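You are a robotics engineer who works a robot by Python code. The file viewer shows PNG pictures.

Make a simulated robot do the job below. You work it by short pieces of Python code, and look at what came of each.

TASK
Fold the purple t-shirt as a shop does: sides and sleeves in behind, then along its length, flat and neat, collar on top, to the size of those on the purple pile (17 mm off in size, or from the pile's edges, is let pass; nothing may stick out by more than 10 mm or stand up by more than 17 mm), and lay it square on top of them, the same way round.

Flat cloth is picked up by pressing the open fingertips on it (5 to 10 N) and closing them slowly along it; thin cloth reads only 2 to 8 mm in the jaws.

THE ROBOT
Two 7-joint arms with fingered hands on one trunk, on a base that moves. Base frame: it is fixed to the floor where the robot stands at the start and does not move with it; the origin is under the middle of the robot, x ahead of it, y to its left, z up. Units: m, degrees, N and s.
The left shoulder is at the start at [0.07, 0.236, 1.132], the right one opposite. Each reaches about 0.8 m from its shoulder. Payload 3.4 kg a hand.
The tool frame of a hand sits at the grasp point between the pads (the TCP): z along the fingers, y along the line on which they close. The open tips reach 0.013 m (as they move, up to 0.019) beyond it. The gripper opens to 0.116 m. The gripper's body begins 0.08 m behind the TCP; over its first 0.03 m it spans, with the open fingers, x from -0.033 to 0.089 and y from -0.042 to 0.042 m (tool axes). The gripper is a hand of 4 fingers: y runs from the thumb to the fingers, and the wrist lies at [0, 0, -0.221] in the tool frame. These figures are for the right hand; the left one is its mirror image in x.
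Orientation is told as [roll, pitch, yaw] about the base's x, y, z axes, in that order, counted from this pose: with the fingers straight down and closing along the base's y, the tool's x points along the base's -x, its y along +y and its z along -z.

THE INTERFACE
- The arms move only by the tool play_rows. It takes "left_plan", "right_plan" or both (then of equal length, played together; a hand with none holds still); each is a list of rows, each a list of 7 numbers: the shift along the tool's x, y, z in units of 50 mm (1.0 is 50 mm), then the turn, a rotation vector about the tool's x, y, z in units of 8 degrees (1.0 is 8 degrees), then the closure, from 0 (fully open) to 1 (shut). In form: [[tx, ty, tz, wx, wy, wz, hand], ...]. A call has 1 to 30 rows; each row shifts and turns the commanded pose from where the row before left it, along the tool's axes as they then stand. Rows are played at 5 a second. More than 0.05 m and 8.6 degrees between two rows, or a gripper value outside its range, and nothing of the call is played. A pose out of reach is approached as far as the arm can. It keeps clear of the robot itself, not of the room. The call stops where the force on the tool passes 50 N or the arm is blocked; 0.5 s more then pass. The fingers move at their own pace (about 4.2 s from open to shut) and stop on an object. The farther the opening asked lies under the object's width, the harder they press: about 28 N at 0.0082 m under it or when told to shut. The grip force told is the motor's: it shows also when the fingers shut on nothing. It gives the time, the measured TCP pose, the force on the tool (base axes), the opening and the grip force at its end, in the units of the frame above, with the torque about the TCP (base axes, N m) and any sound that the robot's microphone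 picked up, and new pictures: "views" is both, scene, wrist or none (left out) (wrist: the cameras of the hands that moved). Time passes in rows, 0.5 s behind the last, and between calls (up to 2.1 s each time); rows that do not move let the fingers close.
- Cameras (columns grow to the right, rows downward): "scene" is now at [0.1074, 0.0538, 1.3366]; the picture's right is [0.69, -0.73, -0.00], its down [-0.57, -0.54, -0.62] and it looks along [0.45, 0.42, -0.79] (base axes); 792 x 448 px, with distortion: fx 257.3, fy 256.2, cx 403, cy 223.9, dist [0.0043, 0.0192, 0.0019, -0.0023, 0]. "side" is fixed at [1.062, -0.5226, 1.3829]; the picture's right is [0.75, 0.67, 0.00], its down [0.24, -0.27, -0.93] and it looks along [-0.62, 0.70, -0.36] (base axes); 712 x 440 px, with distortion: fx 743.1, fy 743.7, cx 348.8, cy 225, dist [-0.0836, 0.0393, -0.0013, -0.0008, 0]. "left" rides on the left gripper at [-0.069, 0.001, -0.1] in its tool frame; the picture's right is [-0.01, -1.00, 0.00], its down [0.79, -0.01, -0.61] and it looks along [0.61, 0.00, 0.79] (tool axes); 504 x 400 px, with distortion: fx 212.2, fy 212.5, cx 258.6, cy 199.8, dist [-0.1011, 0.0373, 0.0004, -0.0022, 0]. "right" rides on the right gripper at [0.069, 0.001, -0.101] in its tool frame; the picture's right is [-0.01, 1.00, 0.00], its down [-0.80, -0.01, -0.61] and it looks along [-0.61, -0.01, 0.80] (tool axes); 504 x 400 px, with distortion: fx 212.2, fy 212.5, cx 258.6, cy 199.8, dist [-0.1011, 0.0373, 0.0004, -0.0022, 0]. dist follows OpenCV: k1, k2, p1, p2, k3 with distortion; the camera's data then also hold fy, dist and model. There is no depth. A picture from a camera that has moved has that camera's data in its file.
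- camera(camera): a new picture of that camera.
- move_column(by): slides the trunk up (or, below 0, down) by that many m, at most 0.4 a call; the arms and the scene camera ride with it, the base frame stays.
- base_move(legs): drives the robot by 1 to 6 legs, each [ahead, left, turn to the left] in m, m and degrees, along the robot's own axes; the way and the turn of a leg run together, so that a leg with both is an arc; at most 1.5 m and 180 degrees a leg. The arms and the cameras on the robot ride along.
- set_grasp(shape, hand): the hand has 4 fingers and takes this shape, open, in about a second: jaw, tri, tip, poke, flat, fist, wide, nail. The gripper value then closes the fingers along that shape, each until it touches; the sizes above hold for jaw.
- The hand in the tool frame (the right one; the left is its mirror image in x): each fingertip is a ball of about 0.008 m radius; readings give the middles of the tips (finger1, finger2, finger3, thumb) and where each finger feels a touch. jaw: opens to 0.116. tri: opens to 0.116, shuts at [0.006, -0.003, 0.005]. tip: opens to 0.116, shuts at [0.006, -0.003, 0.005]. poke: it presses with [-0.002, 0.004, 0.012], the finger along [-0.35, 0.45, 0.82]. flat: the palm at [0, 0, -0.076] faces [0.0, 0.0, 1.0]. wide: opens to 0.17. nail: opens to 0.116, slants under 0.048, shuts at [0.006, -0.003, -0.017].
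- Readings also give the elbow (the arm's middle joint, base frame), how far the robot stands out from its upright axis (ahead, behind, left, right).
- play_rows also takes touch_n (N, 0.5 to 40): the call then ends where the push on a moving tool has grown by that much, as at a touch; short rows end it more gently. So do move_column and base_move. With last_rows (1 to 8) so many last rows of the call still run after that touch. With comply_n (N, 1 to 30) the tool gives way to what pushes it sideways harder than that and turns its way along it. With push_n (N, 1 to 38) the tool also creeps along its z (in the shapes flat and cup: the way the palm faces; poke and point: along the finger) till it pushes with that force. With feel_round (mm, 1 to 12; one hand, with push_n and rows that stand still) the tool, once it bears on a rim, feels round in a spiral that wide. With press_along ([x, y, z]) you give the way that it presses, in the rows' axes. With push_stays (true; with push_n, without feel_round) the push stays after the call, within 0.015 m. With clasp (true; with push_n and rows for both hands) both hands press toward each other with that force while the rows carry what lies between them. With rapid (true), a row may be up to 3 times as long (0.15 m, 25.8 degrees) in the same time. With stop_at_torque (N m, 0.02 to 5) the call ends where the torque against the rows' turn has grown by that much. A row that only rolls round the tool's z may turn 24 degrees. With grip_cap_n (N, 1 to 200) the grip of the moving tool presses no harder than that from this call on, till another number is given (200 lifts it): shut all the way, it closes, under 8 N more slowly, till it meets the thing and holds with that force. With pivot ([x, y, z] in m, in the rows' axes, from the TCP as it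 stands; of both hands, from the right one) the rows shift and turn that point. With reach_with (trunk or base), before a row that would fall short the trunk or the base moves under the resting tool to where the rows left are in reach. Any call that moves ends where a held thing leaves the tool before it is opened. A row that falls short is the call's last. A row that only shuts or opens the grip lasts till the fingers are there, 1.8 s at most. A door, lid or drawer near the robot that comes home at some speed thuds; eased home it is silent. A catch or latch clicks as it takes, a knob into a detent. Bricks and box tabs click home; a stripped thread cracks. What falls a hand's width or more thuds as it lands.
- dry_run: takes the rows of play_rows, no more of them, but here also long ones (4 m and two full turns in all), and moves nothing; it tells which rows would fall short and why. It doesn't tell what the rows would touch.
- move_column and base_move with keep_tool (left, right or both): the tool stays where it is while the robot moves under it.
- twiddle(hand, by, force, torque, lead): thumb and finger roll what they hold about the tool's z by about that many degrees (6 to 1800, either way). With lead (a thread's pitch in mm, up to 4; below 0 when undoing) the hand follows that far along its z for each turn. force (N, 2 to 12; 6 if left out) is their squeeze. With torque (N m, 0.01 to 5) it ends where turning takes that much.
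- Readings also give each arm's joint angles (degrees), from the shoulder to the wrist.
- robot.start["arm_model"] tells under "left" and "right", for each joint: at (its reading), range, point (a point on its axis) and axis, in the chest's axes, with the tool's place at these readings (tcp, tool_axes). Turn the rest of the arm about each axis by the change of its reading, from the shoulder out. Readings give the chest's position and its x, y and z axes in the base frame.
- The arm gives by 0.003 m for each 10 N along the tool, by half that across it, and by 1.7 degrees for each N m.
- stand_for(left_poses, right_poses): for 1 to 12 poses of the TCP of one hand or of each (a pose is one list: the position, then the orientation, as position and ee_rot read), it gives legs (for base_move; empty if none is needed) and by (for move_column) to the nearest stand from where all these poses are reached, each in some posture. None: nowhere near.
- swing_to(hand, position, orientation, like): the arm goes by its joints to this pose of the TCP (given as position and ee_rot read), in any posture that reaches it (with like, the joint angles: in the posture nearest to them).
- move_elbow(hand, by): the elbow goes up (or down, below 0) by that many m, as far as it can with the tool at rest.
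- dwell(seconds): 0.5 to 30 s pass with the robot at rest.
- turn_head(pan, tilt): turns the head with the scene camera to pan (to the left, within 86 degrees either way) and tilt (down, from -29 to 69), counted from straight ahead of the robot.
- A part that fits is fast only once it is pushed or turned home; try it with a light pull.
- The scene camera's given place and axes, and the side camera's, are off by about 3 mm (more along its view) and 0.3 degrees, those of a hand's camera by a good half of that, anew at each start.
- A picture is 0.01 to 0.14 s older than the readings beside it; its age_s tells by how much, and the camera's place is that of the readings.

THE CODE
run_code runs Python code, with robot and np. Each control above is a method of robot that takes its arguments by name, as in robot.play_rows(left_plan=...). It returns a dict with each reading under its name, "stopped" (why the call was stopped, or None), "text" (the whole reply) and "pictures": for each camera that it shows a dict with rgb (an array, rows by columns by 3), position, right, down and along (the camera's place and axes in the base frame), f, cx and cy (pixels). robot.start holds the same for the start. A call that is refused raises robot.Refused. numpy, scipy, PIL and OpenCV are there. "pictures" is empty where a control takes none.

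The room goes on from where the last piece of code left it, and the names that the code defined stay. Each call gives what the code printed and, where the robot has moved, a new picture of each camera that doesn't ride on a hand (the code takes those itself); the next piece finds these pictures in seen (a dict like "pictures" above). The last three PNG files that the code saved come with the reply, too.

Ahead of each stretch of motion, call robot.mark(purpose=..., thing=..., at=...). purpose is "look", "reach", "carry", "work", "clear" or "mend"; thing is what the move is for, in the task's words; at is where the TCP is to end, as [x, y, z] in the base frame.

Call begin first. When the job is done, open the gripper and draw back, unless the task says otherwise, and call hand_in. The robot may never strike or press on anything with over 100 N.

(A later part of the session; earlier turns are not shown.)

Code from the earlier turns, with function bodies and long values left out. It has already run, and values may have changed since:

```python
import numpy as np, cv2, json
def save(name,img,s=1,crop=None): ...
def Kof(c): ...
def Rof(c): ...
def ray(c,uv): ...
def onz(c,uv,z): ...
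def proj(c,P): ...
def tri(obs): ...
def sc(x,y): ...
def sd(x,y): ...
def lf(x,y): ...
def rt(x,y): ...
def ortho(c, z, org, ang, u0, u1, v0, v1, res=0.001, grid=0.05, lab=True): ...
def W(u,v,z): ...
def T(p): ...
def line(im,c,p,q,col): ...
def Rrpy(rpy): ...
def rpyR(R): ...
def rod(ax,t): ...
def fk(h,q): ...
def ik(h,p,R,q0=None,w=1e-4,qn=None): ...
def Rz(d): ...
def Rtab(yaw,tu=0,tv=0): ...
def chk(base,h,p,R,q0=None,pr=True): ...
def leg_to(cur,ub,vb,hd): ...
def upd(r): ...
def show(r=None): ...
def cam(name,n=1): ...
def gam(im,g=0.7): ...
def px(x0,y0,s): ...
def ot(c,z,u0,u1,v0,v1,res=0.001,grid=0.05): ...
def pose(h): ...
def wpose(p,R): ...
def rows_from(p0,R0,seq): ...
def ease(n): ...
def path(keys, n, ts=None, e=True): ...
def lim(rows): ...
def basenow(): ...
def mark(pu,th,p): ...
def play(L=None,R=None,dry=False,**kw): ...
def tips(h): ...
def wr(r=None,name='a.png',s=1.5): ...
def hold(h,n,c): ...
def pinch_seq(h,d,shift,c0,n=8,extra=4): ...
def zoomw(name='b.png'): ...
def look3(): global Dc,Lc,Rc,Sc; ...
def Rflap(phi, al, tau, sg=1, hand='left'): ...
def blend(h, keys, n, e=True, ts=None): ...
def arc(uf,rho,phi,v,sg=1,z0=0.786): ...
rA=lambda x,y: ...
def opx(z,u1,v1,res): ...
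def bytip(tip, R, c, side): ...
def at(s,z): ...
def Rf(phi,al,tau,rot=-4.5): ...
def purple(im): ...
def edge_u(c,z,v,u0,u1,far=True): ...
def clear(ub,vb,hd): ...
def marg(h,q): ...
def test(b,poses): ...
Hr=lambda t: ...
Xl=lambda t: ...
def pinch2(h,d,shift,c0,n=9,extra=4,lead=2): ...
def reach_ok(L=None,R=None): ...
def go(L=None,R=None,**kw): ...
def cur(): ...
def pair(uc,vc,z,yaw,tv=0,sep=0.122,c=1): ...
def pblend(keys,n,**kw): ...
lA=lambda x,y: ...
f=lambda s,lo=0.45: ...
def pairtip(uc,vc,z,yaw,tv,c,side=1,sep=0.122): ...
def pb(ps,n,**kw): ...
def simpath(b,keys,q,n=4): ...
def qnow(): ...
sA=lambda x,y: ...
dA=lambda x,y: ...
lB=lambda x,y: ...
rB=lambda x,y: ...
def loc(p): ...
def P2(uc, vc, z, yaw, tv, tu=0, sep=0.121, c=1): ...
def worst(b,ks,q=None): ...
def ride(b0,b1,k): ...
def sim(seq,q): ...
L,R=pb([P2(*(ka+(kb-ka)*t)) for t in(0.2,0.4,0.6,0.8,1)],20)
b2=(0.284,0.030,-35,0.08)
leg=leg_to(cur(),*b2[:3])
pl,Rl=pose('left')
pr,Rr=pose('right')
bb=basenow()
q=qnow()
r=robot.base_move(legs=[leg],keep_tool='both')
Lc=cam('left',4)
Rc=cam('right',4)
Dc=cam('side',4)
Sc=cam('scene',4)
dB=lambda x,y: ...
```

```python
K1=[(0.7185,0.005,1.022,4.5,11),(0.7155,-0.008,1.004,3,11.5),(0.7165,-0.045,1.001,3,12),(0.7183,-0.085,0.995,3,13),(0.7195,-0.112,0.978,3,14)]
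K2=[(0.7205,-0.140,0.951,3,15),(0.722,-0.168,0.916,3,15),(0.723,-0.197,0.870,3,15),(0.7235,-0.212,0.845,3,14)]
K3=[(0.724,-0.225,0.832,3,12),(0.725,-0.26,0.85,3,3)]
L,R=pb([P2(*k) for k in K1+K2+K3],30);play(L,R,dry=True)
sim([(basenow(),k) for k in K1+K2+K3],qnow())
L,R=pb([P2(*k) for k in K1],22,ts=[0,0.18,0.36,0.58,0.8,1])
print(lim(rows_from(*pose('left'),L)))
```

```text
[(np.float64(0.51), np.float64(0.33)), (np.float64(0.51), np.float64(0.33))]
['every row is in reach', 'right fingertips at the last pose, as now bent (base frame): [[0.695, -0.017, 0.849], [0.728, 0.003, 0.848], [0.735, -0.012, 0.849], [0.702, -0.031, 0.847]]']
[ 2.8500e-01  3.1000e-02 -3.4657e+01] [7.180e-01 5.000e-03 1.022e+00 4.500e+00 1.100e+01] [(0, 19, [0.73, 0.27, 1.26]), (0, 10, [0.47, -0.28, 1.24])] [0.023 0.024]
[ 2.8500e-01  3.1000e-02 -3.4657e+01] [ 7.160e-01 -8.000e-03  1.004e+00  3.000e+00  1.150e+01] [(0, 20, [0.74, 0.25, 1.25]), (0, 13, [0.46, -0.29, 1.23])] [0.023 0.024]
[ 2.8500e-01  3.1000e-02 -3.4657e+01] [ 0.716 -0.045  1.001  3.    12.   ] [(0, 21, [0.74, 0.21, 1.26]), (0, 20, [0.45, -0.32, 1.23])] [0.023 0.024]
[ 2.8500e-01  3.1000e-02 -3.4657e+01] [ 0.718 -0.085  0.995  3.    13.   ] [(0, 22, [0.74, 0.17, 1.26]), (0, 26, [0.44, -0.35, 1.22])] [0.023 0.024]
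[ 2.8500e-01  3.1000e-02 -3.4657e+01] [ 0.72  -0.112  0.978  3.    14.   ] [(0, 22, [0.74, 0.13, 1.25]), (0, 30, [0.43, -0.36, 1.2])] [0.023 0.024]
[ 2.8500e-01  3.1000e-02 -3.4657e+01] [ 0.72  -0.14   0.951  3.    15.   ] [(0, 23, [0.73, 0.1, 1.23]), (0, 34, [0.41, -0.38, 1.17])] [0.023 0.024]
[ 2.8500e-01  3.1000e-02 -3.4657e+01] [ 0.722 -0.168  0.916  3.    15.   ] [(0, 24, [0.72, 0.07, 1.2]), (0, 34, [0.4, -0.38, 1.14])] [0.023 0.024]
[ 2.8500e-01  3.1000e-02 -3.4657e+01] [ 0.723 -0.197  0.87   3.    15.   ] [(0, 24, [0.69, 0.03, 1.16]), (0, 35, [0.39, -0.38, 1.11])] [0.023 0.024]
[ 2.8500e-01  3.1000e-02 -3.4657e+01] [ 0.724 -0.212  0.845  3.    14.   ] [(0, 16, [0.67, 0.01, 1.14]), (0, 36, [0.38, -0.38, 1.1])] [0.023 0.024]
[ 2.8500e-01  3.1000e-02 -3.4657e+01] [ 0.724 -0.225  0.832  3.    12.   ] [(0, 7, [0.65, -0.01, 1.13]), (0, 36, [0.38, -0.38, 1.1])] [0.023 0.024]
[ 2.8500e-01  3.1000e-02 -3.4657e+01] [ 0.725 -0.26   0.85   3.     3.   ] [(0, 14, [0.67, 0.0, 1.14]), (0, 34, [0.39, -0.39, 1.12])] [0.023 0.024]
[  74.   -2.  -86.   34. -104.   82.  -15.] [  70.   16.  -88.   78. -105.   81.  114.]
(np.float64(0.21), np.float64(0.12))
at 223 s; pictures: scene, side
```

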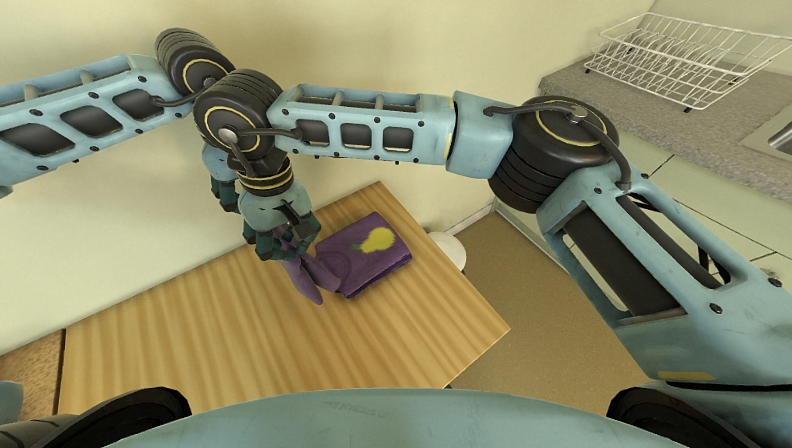

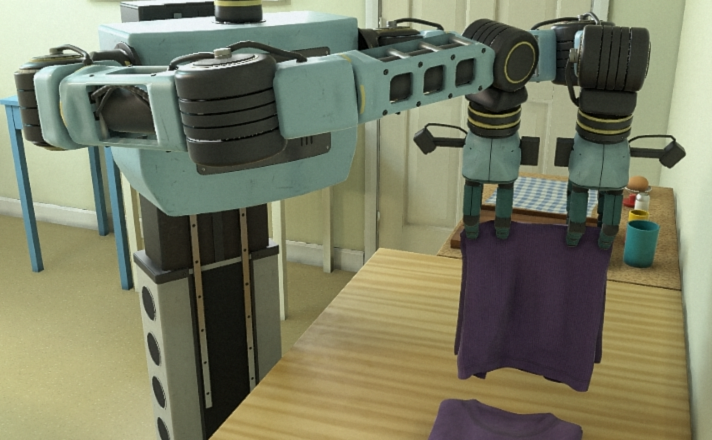

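```python
K1=[(0.7185,0.013,1.022,4.5,11.5),(0.7155,0.003,1.003,3,12),(0.7165,-0.04,1.001,3,12),(0.7183,-0.083,0.995,3,13),(0.7195,-0.110,0.979,3,14)]
L,R=pb([P2(*k) for k in K1],22,ts=[0,0.18,0.34,0.57,0.8,1])
mark('carry','purple t-shirt, onto the purple pile',(0.724,-0.225,0.832))
r=go(L,R)
def look4():
    global Lc,Rc,Dc,Sc
    Lc=cam('left',3);Rc=cam('right',3);Dc=cam('side',3);Sc=cam('scene',3)
    save('a.png',gam(np.hstack([Lc['rgb'],Rc['rgb']]),0.7),1.5)
    A=cv2.resize(gam(Sc['rgb'],0.7)[190:320,290:440],None,fx=5,fy=5,interpolation=cv2.INTER_CUBIC)
    B=cv2.resize(gam(Dc['rgb'],0.7)[440-217:440,390:640],None,fx=3,fy=3,interpolation=cv2.INTER_CUBIC)[:650]
    save('b.png',np.hstack([A,B]))
look4()
```

```text
stopped None
l [ 0.7785 -0.1096  0.9791] rpy [13.9 -0.1  3. ] F [-0.9  0.7  0.9] open 0.0154 grip 28.3 q [88.8, 31.5, -90.8, 85.9, -90.7, 102.3, 2.2]
r [ 0.6582 -0.1158  0.9795] rpy [13.7 -0.2  3.2] F [ 0.1 -0.8  1.4] open 0.0139 grip 27.8 q [88.1, 7.5, -90.4, 88.2, -82.0, 79.9, 131.9]
base [0.277 0.032] -34.6 chest z 1.2099 t 228.9
["left joints allow a turn about the tool's z of: [170.0, -170.0]", "right joints allow a turn about the tool's z of: [40.0, -300.0]"]
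at 229 s; pictures: scene, side, a.png, b.png
```

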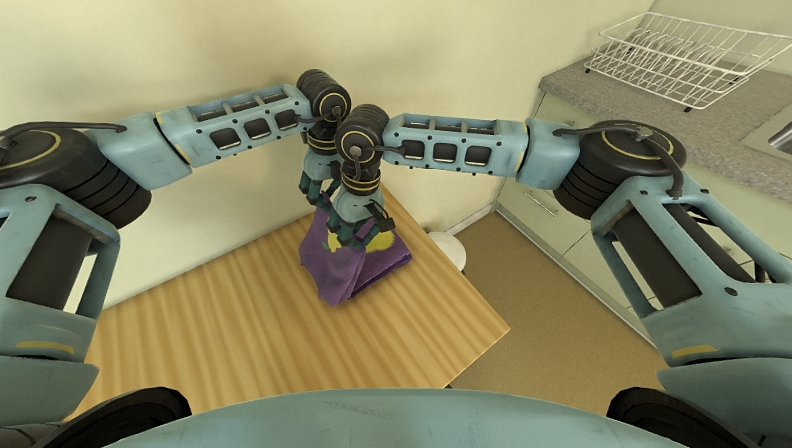

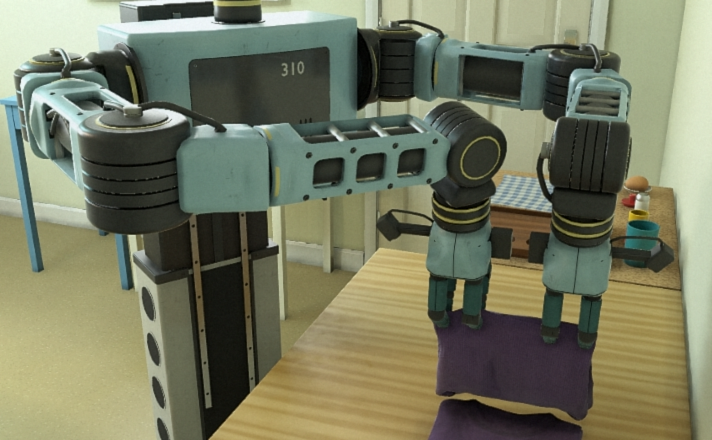

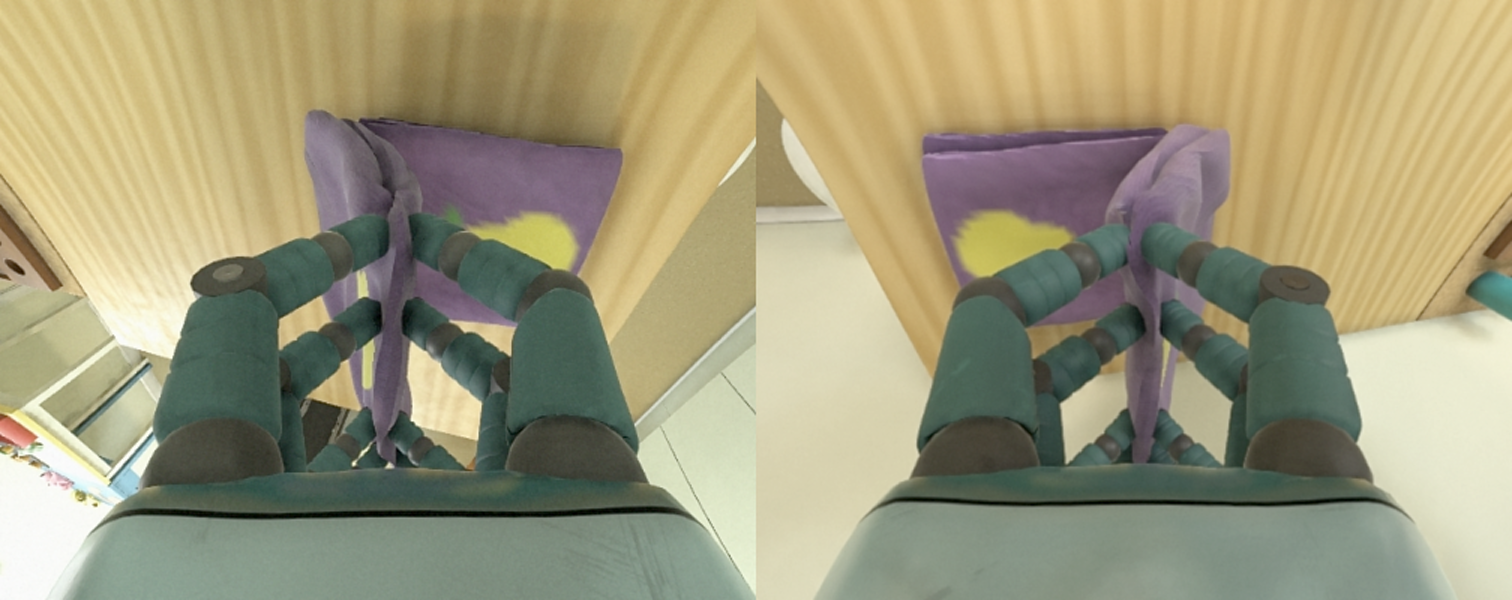

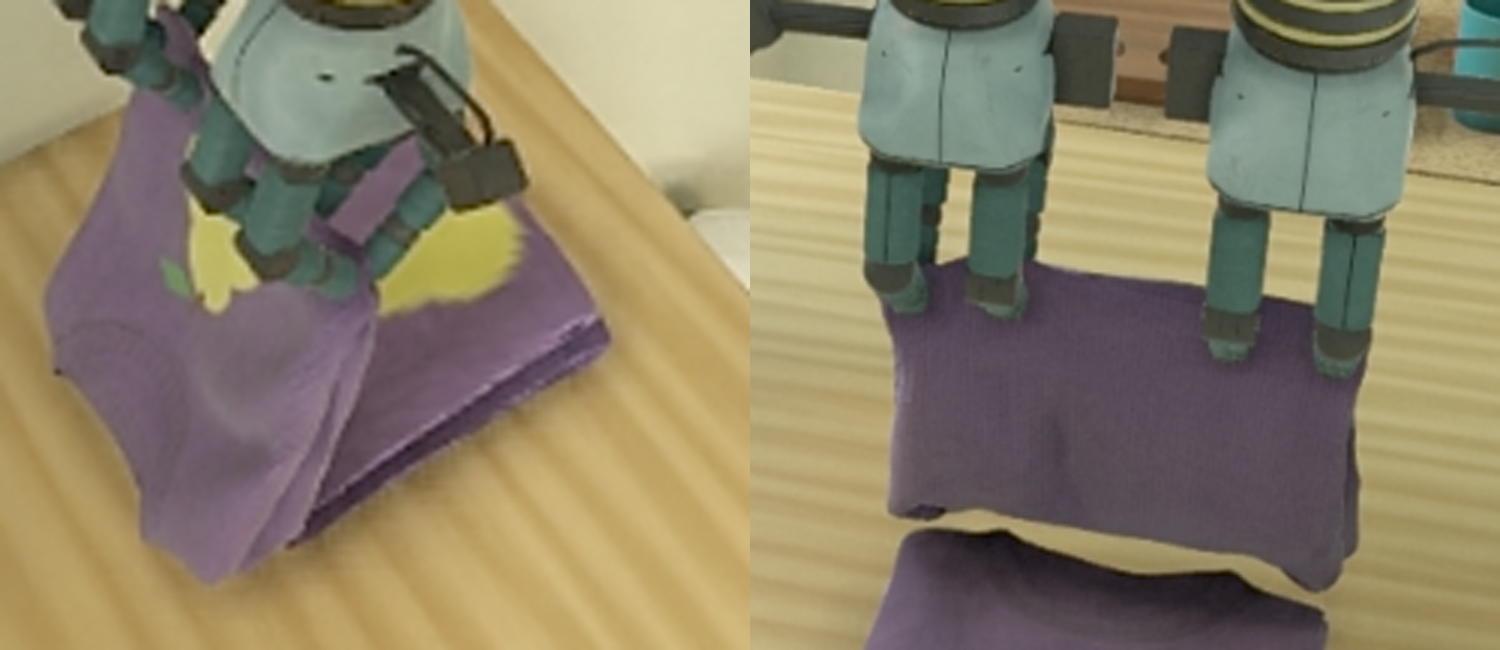

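```python
save('a.png',gam(np.hstack([Lc['rgb'][55:175,185:305],Rc['rgb'][55:175,220:340]]),0.7),6)
save('b.png',gam(Dc['rgb'],0.6),8,(425,360,605,440))
```

```text
at 229 s; pictures: a.png, b.png
```

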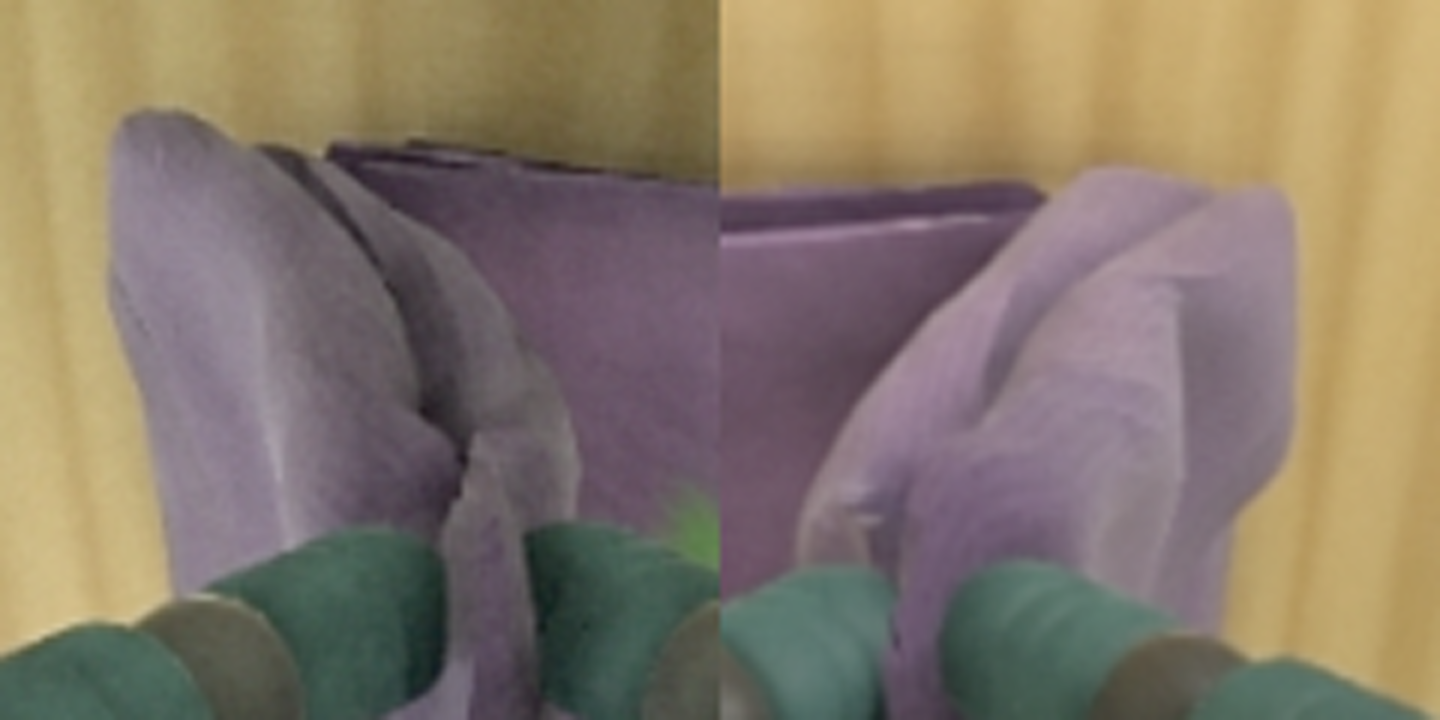

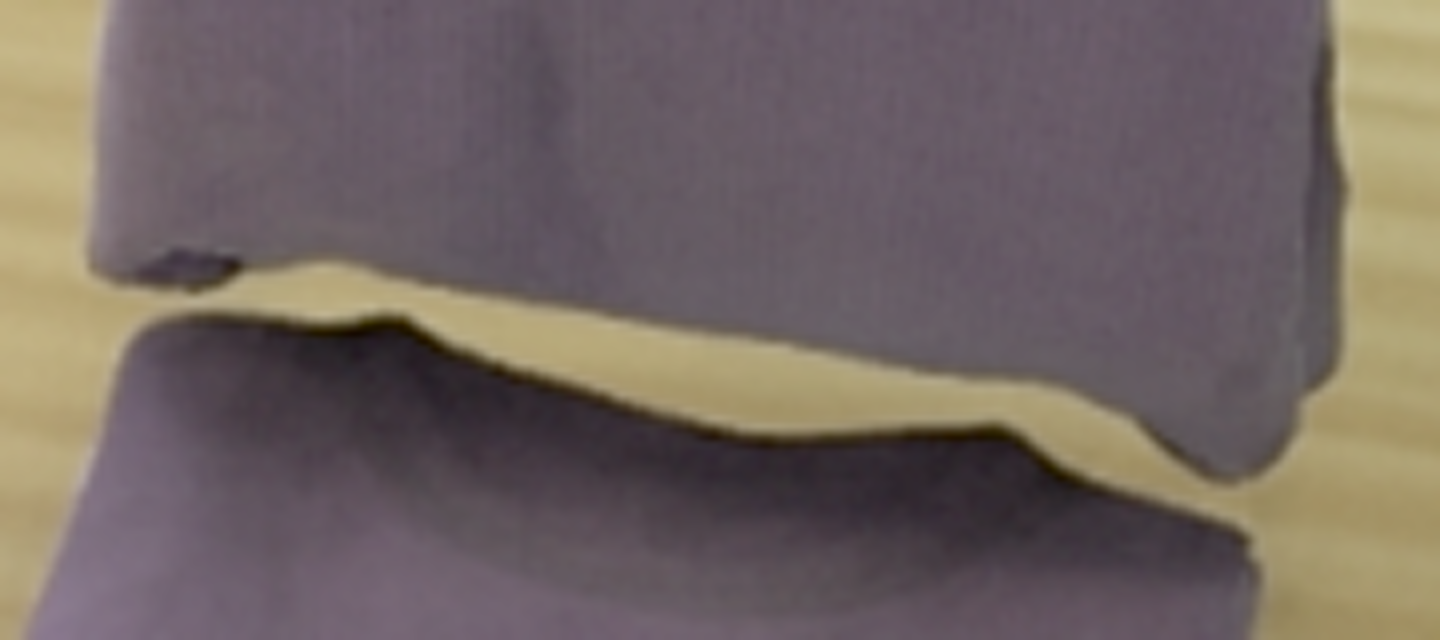

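```python
l_=lambda x,y:((x+.5)/6-.5+185,(y+.5)/6-.5+55)
r_=lambda x,y:((x-720+.5)/6-.5+220,(y+.5)/6-.5+55)
d_=lambda x,y:((x+.5)/8-.5+425,(y+.5)/8-.5+360)
s_=lambda x,y:((x+.5)/5-.5+290,(y+.5)/5-.5+190)
for nm,obs in dict(hemNear=[(Rc,r_(1130,170)),(Dc,d_(110,280))],hemFar=[(Lc,l_(275,147)),(Dc,d_(1245,478))],
   shNear=[(Rc,r_(1270,190)),(Sc,s_(212,583))],shFar=[(Lc,l_(150,112)),(Dc,d_(1325,385))],
   neckNear=[(Rc,r_(1285,455)),(Sc,s_(143,540))],neckFar=[(Lc,l_(112,290)),(Sc,s_(57,372))]).items():
    p,e=tri(obs);print(nm,T(p).round(4),e)
for z in(0.81,0.815,0.82,0.825,0.83): print(z,T(onz(Dc,d_(400,275),z)).round(3),T(onz(Dc,d_(1000,378),z)).round(3))
```

```text
hemNear [ 0.6223 -0.0432  0.8186] [1.9, 1.9]
hemFar [ 0.8063 -0.0337  0.8166] [2.8, 2.8]
shNear [ 0.6269 -0.0118  0.8195] [0.3, 0.3]
shFar [ 0.8138 -0.0108  0.8222] [0.3, 0.3]
neckNear [0.6804 0.0091 0.8014] [7.6, 7.6]
neckFar [0.7759 0.0068 0.8084] [0.4, 0.4]
0.81 [ 0.663 -0.014  0.81 ] [ 0.763 -0.009  0.81 ]
0.815 [ 0.665 -0.021  0.815] [ 0.763 -0.016  0.815]
0.82 [ 0.666 -0.028  0.82 ] [ 0.764 -0.023  0.82 ]
0.825 [ 0.667 -0.036  0.825] [ 0.764 -0.031  0.825]
0.83 [ 0.668 -0.043  0.83 ] [ 0.764 -0.038  0.83 ]
at 229 s; pictures: none, as the robot has not moved
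```

```python
K2=[(0.7205,-0.140,0.953,3,15),(0.722,-0.168,0.920,3,15),(0.723,-0.194,0.882,3,15),(0.7235,-0.210,0.856,3,14)]
L,R=pb([P2(*k) for k in K2],18)
r=go(L,R)
look4()
```

```text
stopped None
l [ 0.7837 -0.2062  0.856 ] rpy [14.2  0.   3.2] F [-2.   1.   0.6] open 0.0154 grip 27.8 q [77.3, 2.4, -95.9, 42.2, -96.8, 90.0, -11.0]
r [ 0.662  -0.2123  0.8556] rpy [14.6  0.1  3. ] F [ 1.2 -0.3  2.9] open 0.0139 grip 28.5 q [76.5, 15.7, -96.8, 78.7, -87.4, 71.0, 113.6]
base [0.277 0.032] -34.6 chest z 1.2099 t 233.6
["left joints allow a turn about the tool's z of: [160.0, -180.0]", "right joints allow a turn about the tool's z of: [60.0, -280.0]"]
at 234 s; pictures: scene, side, a.png, b.png
```

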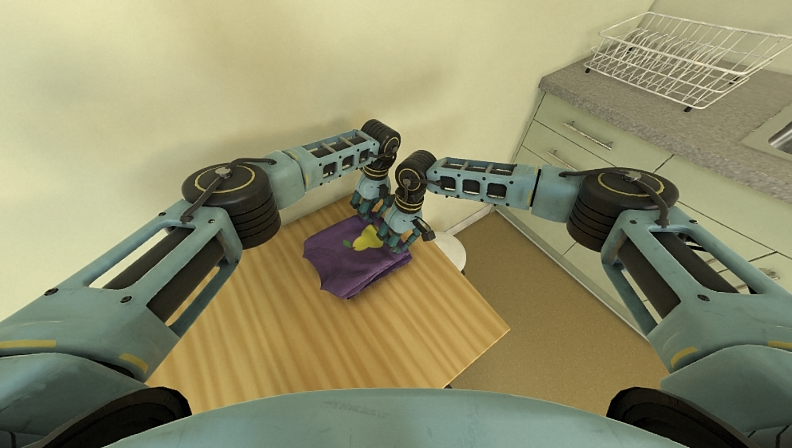

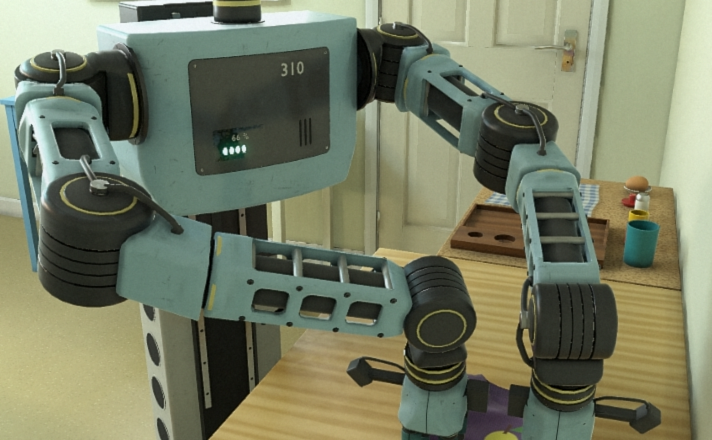

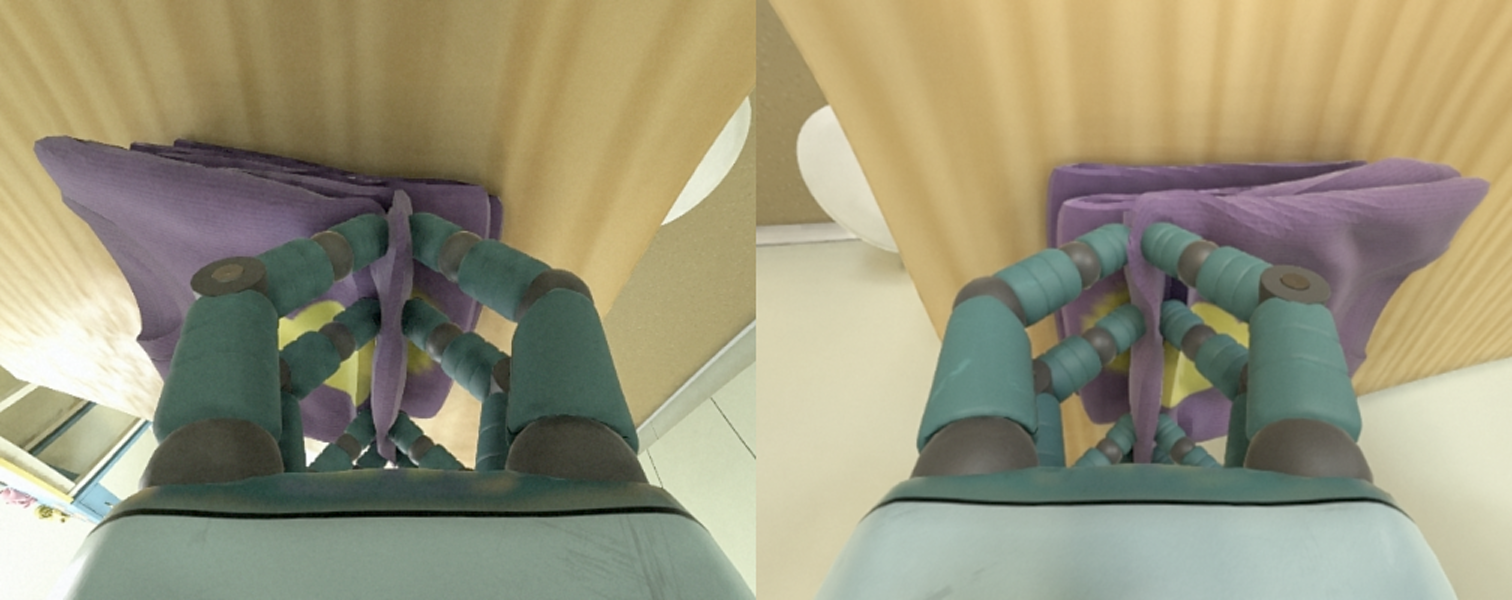

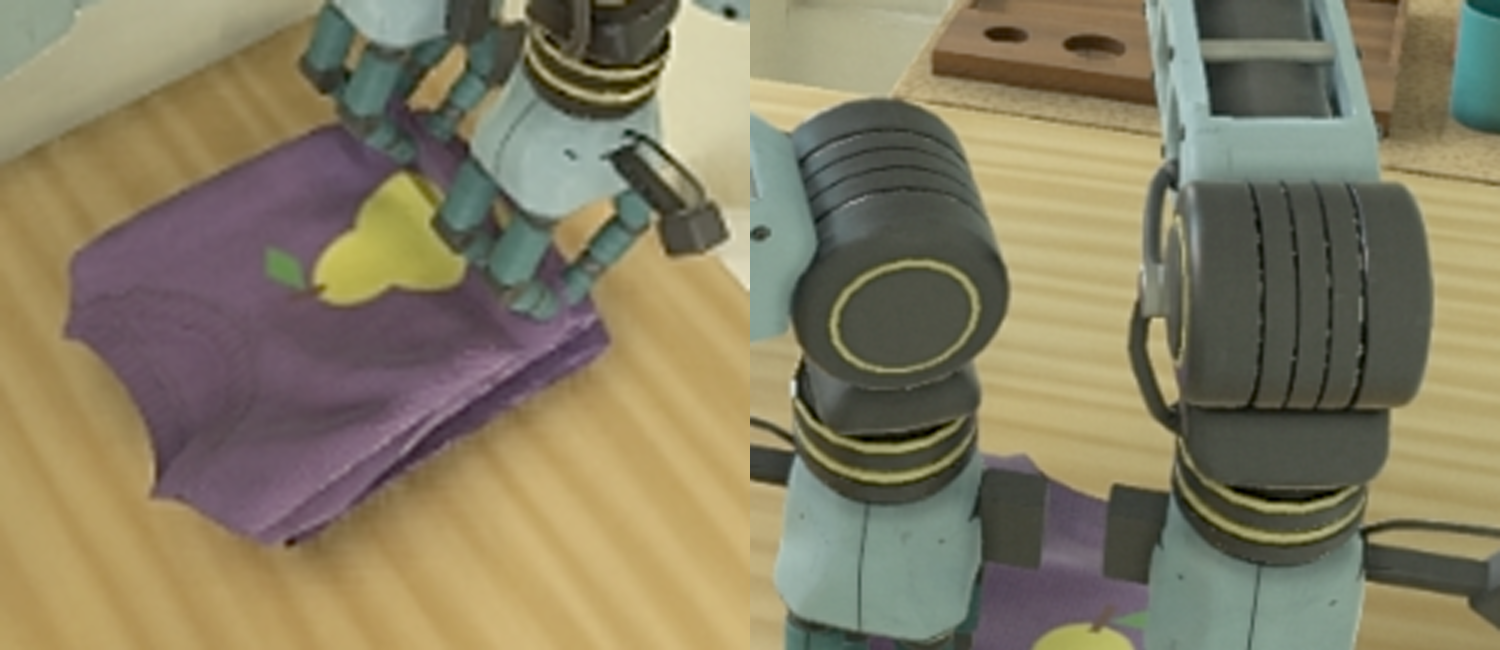

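```python
dD=lambda x,y:((x-750+.5)/3-.5+390,(y+.5)/3-.5+223)
for nm,obs in dict(shNear=[(Rc,rA(1487,182)),(Sc,s_(250,541))],shFar=[(Lc,lA(38,146)),(Sc,s_(72,260))],
   neckNear=[(Dc,dD(1026,454)),(Sc,s_(152,497))],neckNear2=[(Dc,dD(1026,454)),(Rc,rA(1441,256))],neckFar=[(Lc,lA(63,199)),(Sc,s_(66,335))],
   neckNear3=[(Lc,lA(137,338)),(Dc,dD(1026,454))],stem=[(Sc,s_(320,288)),(Dc,dD(1098,626))],
   hemNear=[(Rc,rA(1452,168)),(Sc,s_(270,546))]).items():
    p,e=tri(obs);print(nm,T(p).round(4),e)
save('a.png',np.hstack([gam(ot(Lc,0.835,0.60,0.84,-0.27,0.03,0.0004,0.02),0.7),gam(ot(Rc,0.835,0.60,0.84,-0.27,0.03,0.0004,0.02),0.7)]))
save('b.png',np.vstack([cv2.resize(gam(Lc['rgb'][80:180,15:345],0.6),None,fx=4.4,fy=4.4,interpolation=cv2.INTER_CUBIC),cv2.resize(gam(Rc['rgb'][90:190,174:504],0.6),None,fx=4.4,fy=4.4,interpolation=cv2.INTER_CUBIC)]))
```

```text
shNear [ 0.6259 -0.0352  0.8477] [2.8, 2.8]
shFar [ 0.8116 -0.0269  0.8398] [0.3, 0.3]
neckNear [ 0.67   -0.008   0.8398] [0.3, 0.3]
neckNear2 [ 0.6724 -0.0225  0.8466] [1.9, 1.9]
neckFar [ 0.7794 -0.0065  0.8309] [1.4, 1.4]
neckNear3 [ 0.6687 -0.0029  0.8354] [0.8, 0.8]
stem [ 0.7229 -0.1234  0.8412] [0.2, 0.2]
hemNear [ 0.6234 -0.0414  0.8338] [1.8, 1.8]
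at 234 s; pictures: a.png, b.png
```

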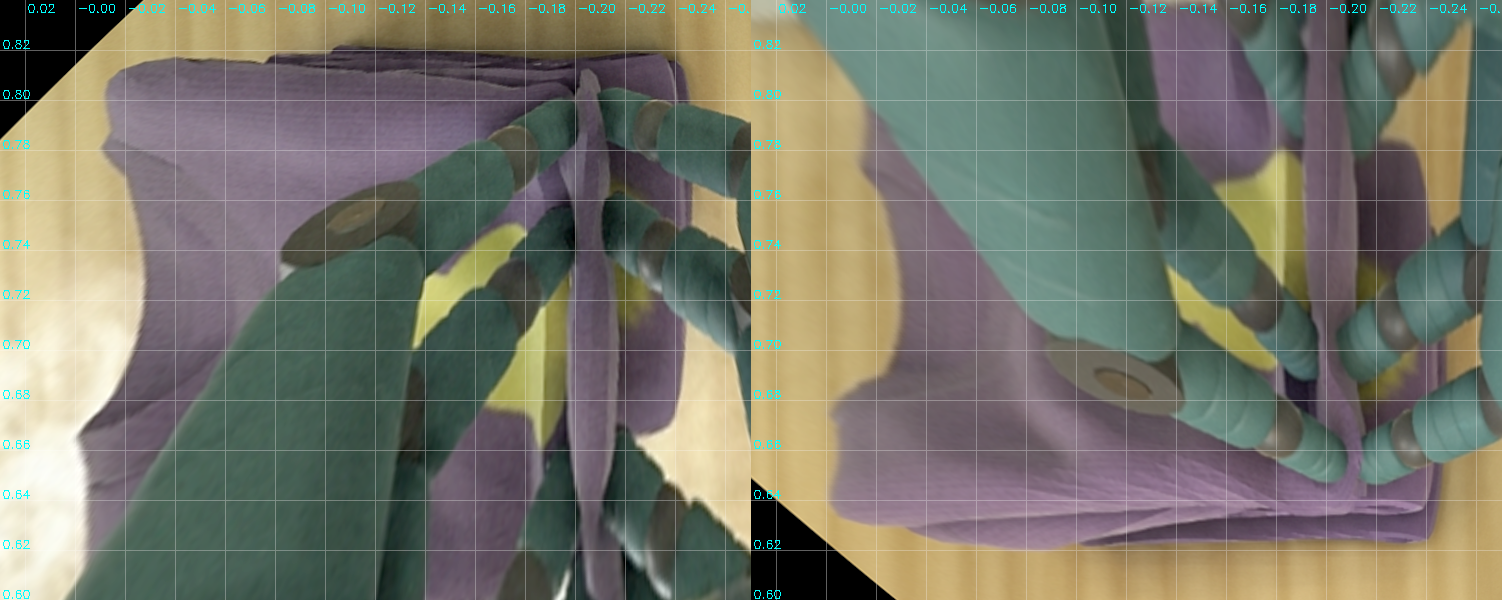

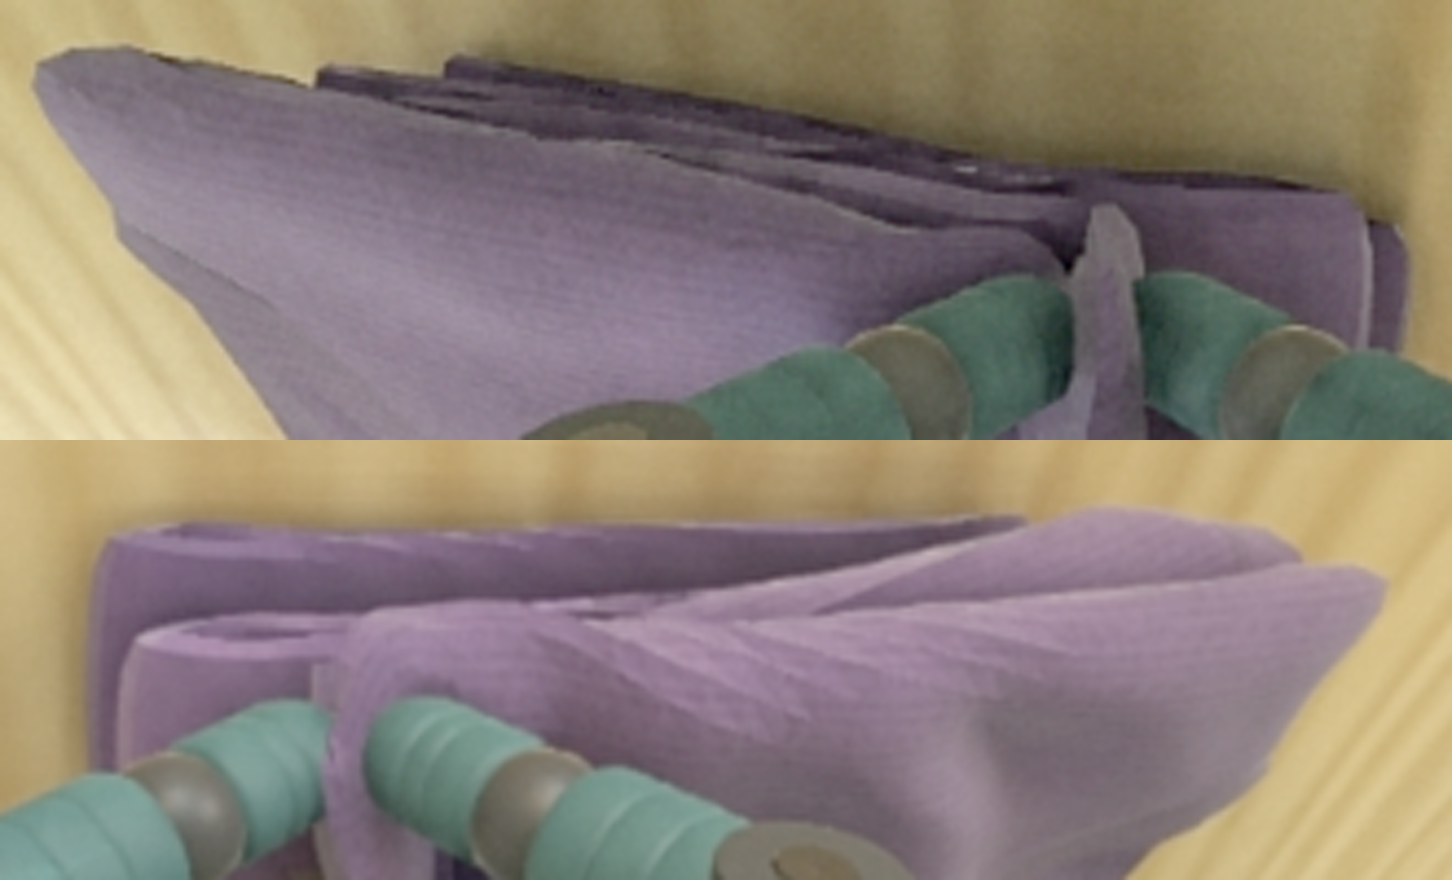

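```python
L,R=pb([P2(0.7237,-0.2145,0.850,3,13.5),P2(0.724,-0.2205,0.847,3,13)],7)
r=go(L,R)
look4()
```

```text
stopped None
l [ 0.785  -0.217   0.8474] rpy [13.1 -0.1  2.7] F [-1.7  1.7  1.2] open 0.0154 grip 27.9 q [76.2, -1.4, -95.9, 35.5, -97.1, 88.2, -14.1]
r [ 0.664  -0.2235  0.8474] rpy [13.  -0.1  2.8] F [0.4 0.7 2.9] open 0.0139 grip 27.9 q [76.3, 15.6, -97.6, 77.3, -88.6, 70.7, 112.9]
base [0.277 0.032] -34.5 chest z 1.21 t 235.4
["left joints allow a turn about the tool's z of: [150.0, -180.0]", "right joints allow a turn about the tool's z of: [60.0, -280.0]"]
at 236 s; pictures: scene, side, a.png, b.png
```

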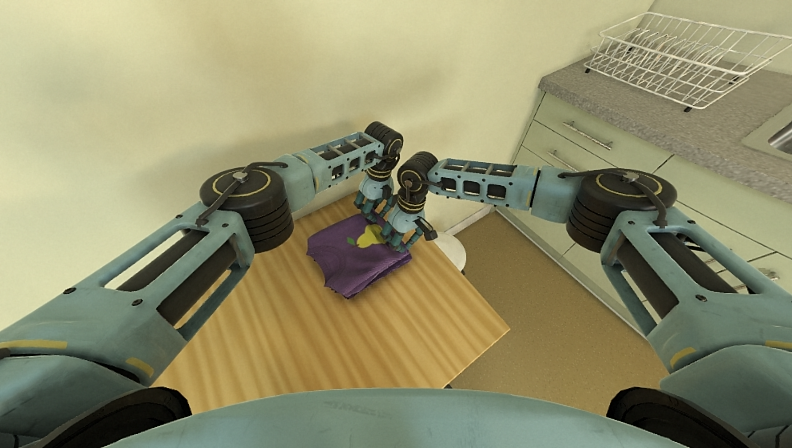

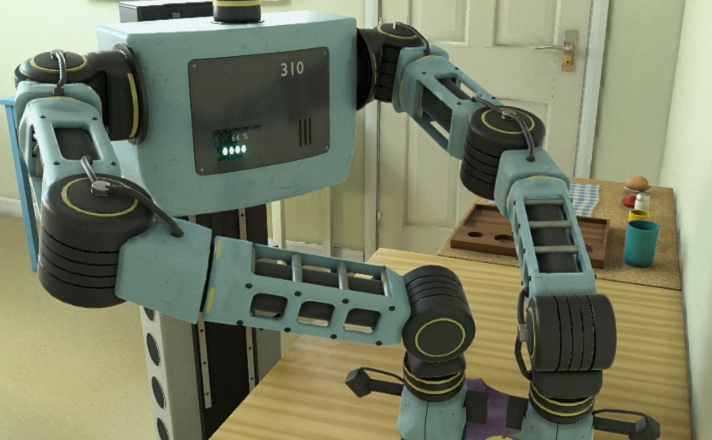

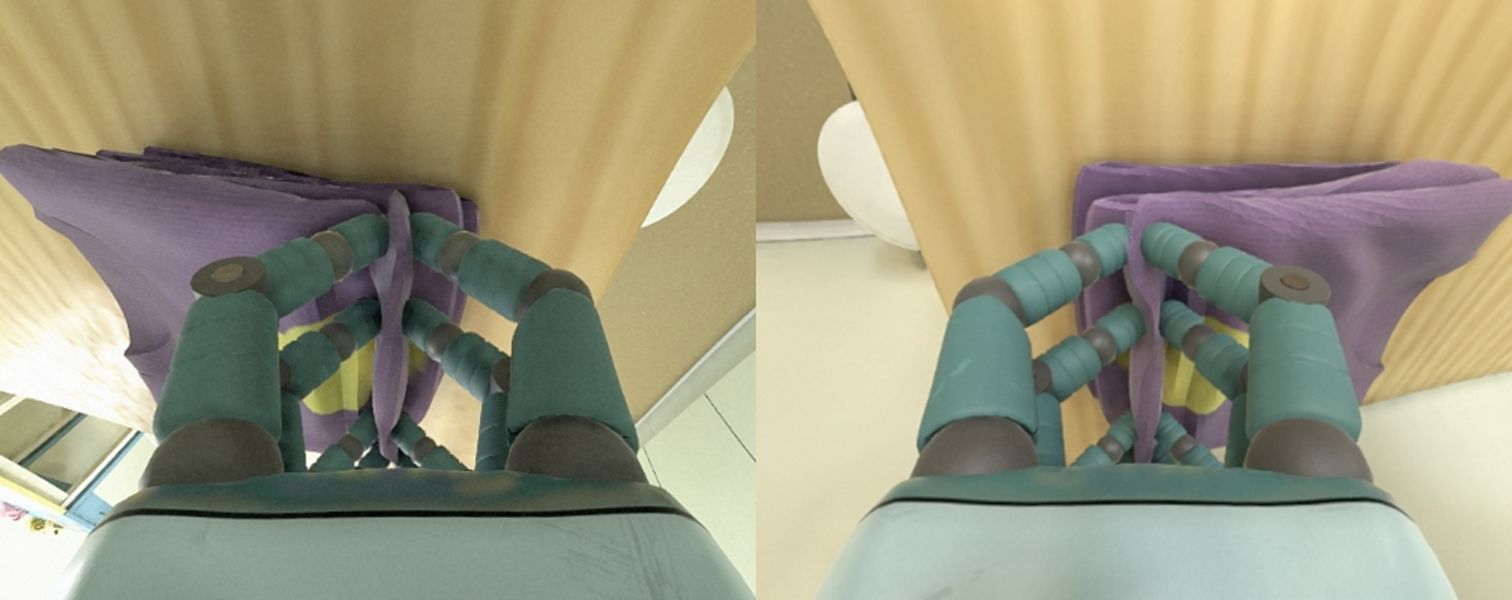

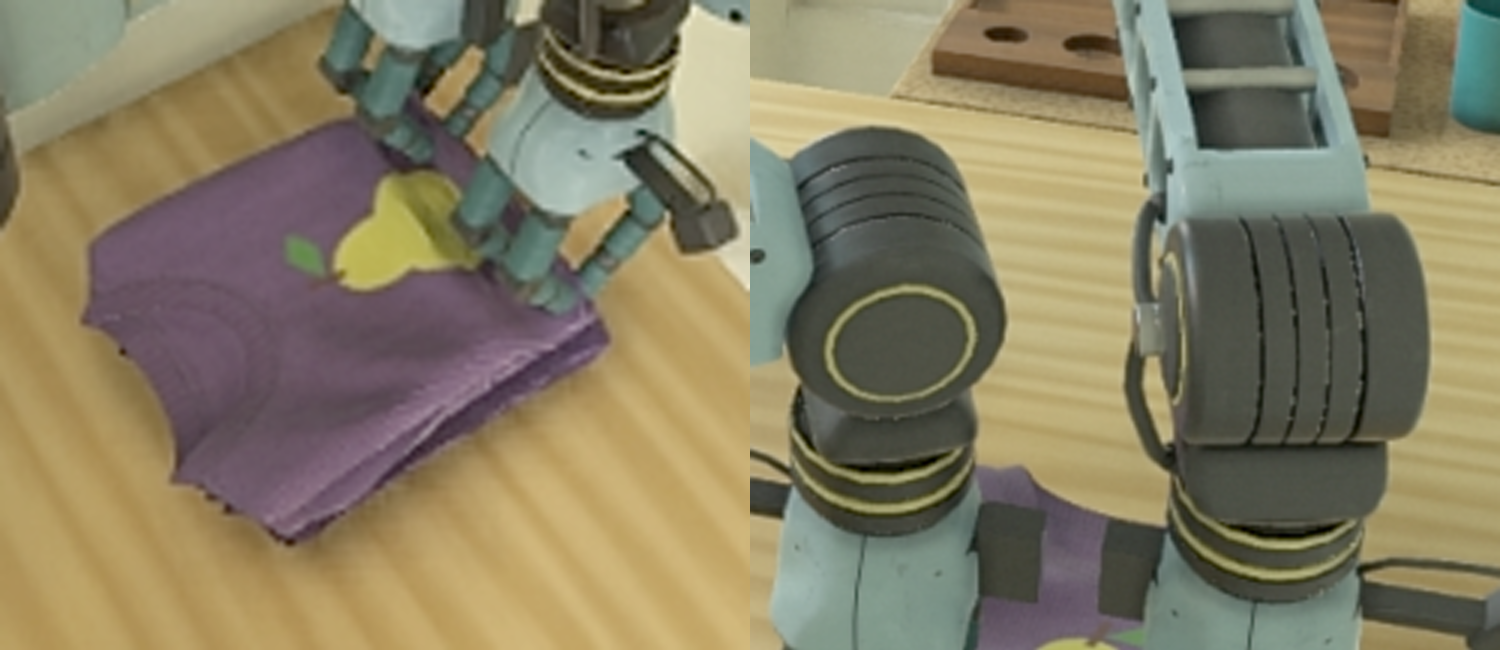

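```python
for nm,obs in dict(shFar=[(Lc,lA(0,155)),(Sc,s_(90,246))],
   neckNear=[(Dc,dD(1021,466)),(Sc,s_(173,483))],neckFar=[(Lc,lA(35,215)),(Sc,s_(83,322))],
   neckNear3=[(Lc,lA(125,354)),(Dc,dD(1021,466))],neckFar2=[(Lc,lA(35,215)),(Rc,rA(1383,366))],stem=[(Sc,s_(338,275)),(Dc,dD(1092,640))],
   hemNear=[(Rc,rA(1492,170)),(Sc,s_(283,537))]).items():
    p,e=tri(obs);print(nm,T(p).round(4),e)
print(tips('left'),tips('right'))
# release: the inner tips stay about where they are while the hands open outward
def rel(h):
    p,R=pose(h);tip=p+R@np.array([0,0.008,0.005]);s=[]
    n=10
    for i in range(1,n+1):
        t=i/n;c=1-0.45*min(1,t*1.0);Rn=Rz(2.8)@Rtab(0,0,13-8*t)
        tp=tip+np.array([0,-0.002*t,0.004*t+0.007*t*t])
        s.append(bytip(tp,Rn,c,1))
    return s
L,R=rel('left'),rel('right');print(L[0][0],L[-1][0],pose('left')[1]@[0,1,0]);print(reach_ok(L,R))
```

```text
shFar [ 0.8126 -0.0376  0.8421] [0.4, 0.4]
neckNear [ 0.6702 -0.0186  0.8401] [0.5, 0.5]
neckFar [ 0.7788 -0.0166  0.8343] [1.1, 1.1]
neckNear3 [ 0.669  -0.015   0.8369] [0.5, 0.5]
neckFar2 [ 0.7786 -0.0138  0.8321] [1.5, 1.5]
stem [ 0.7229 -0.1344  0.8426] [0.7, 0.7]
hemNear [ 0.6236 -0.0481  0.8342] [2.0, 2.0]
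[[ 0.8029 -0.2086  0.8484]
 [ 0.7645 -0.2089  0.8475]
 [ 0.7671 -0.2269  0.8432]
 [ 0.8048 -0.2254  0.8431]] [[ 0.645  -0.2179  0.8481]
 [ 0.6828 -0.2116  0.8469]
 [ 0.6834 -0.2279  0.8449]
 [ 0.6467 -0.2342  0.8426]]
[ 0.78510062 -0.21965077  0.84745826] [ 0.78622314 -0.24440234  0.8573523 ] [-0.04627569  0.9728761   0.22665096]
True
at 236 s; pictures: scene, side
```

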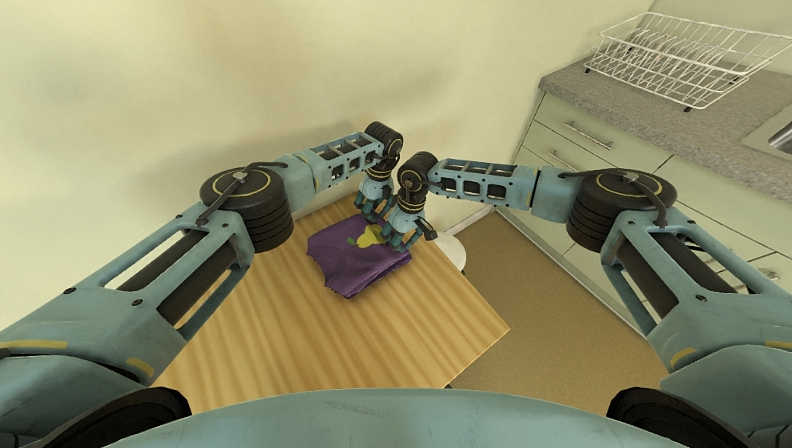

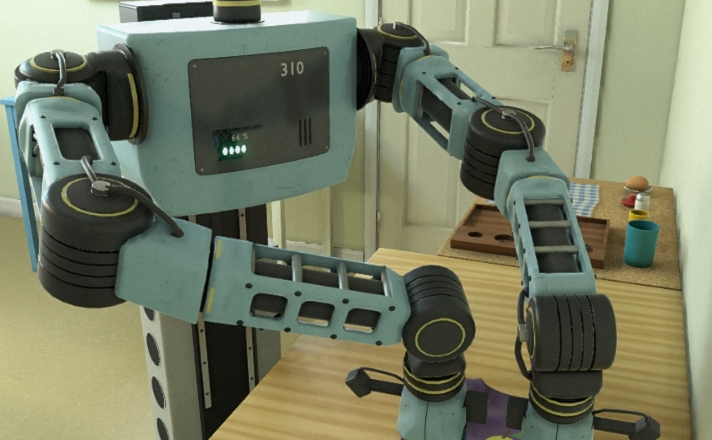

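```python
def lag(h,s):
    p,R=pose(h);P=[(p,R)]+[(a,b_) for a,b_,c in s];C=[c for a,b_,c in s]+[s[-1][2]]
    return [(a,b_,c) for (a,b_),c in zip(P,C)]
mark('clear','purple t-shirt',(0.725,-0.248,0.857))
r=go(lag('left',L),lag('right',R))
print(tips('left'),tips('right'))
look4()
```

```text
stopped None
l [ 0.7867 -0.2445  0.8572] rpy [4.8 0.1 2.8] F [-0.3 -0.2  0.4] open 0.051 grip 0.1 q [77.1, 1.9, -93.5, 41.3, -96.8, 82.3, -11.9]
r [ 0.6648 -0.251   0.8569] rpy [4.7 0.2 2.9] F [-1.5  0.   0.5] open 0.051 grip 0.1 q [80.1, 15.5, -100.3, 79.1, -93.0, 73.5, 116.7]
base [0.277 0.032] -34.6 chest z 1.2099 t 238.9
["left joints allow a turn about the tool's z of: [160.0, -180.0]", "right joints allow a turn about the tool's z of: [50.0, -280.0]"]
[[ 0.8042 -0.2099  0.8546]
 [ 0.7661 -0.2122  0.8555]
 [ 0.7695 -0.2794  0.8486]
 [ 0.8075 -0.2762  0.8497]] [[ 0.6441 -0.2182  0.855 ]
 [ 0.6821 -0.2162  0.8549]
 [ 0.6852 -0.2833  0.8493]
 [ 0.6484 -0.2849  0.8495]]
at 239 s; pictures: scene, side, a.png, b.png
```

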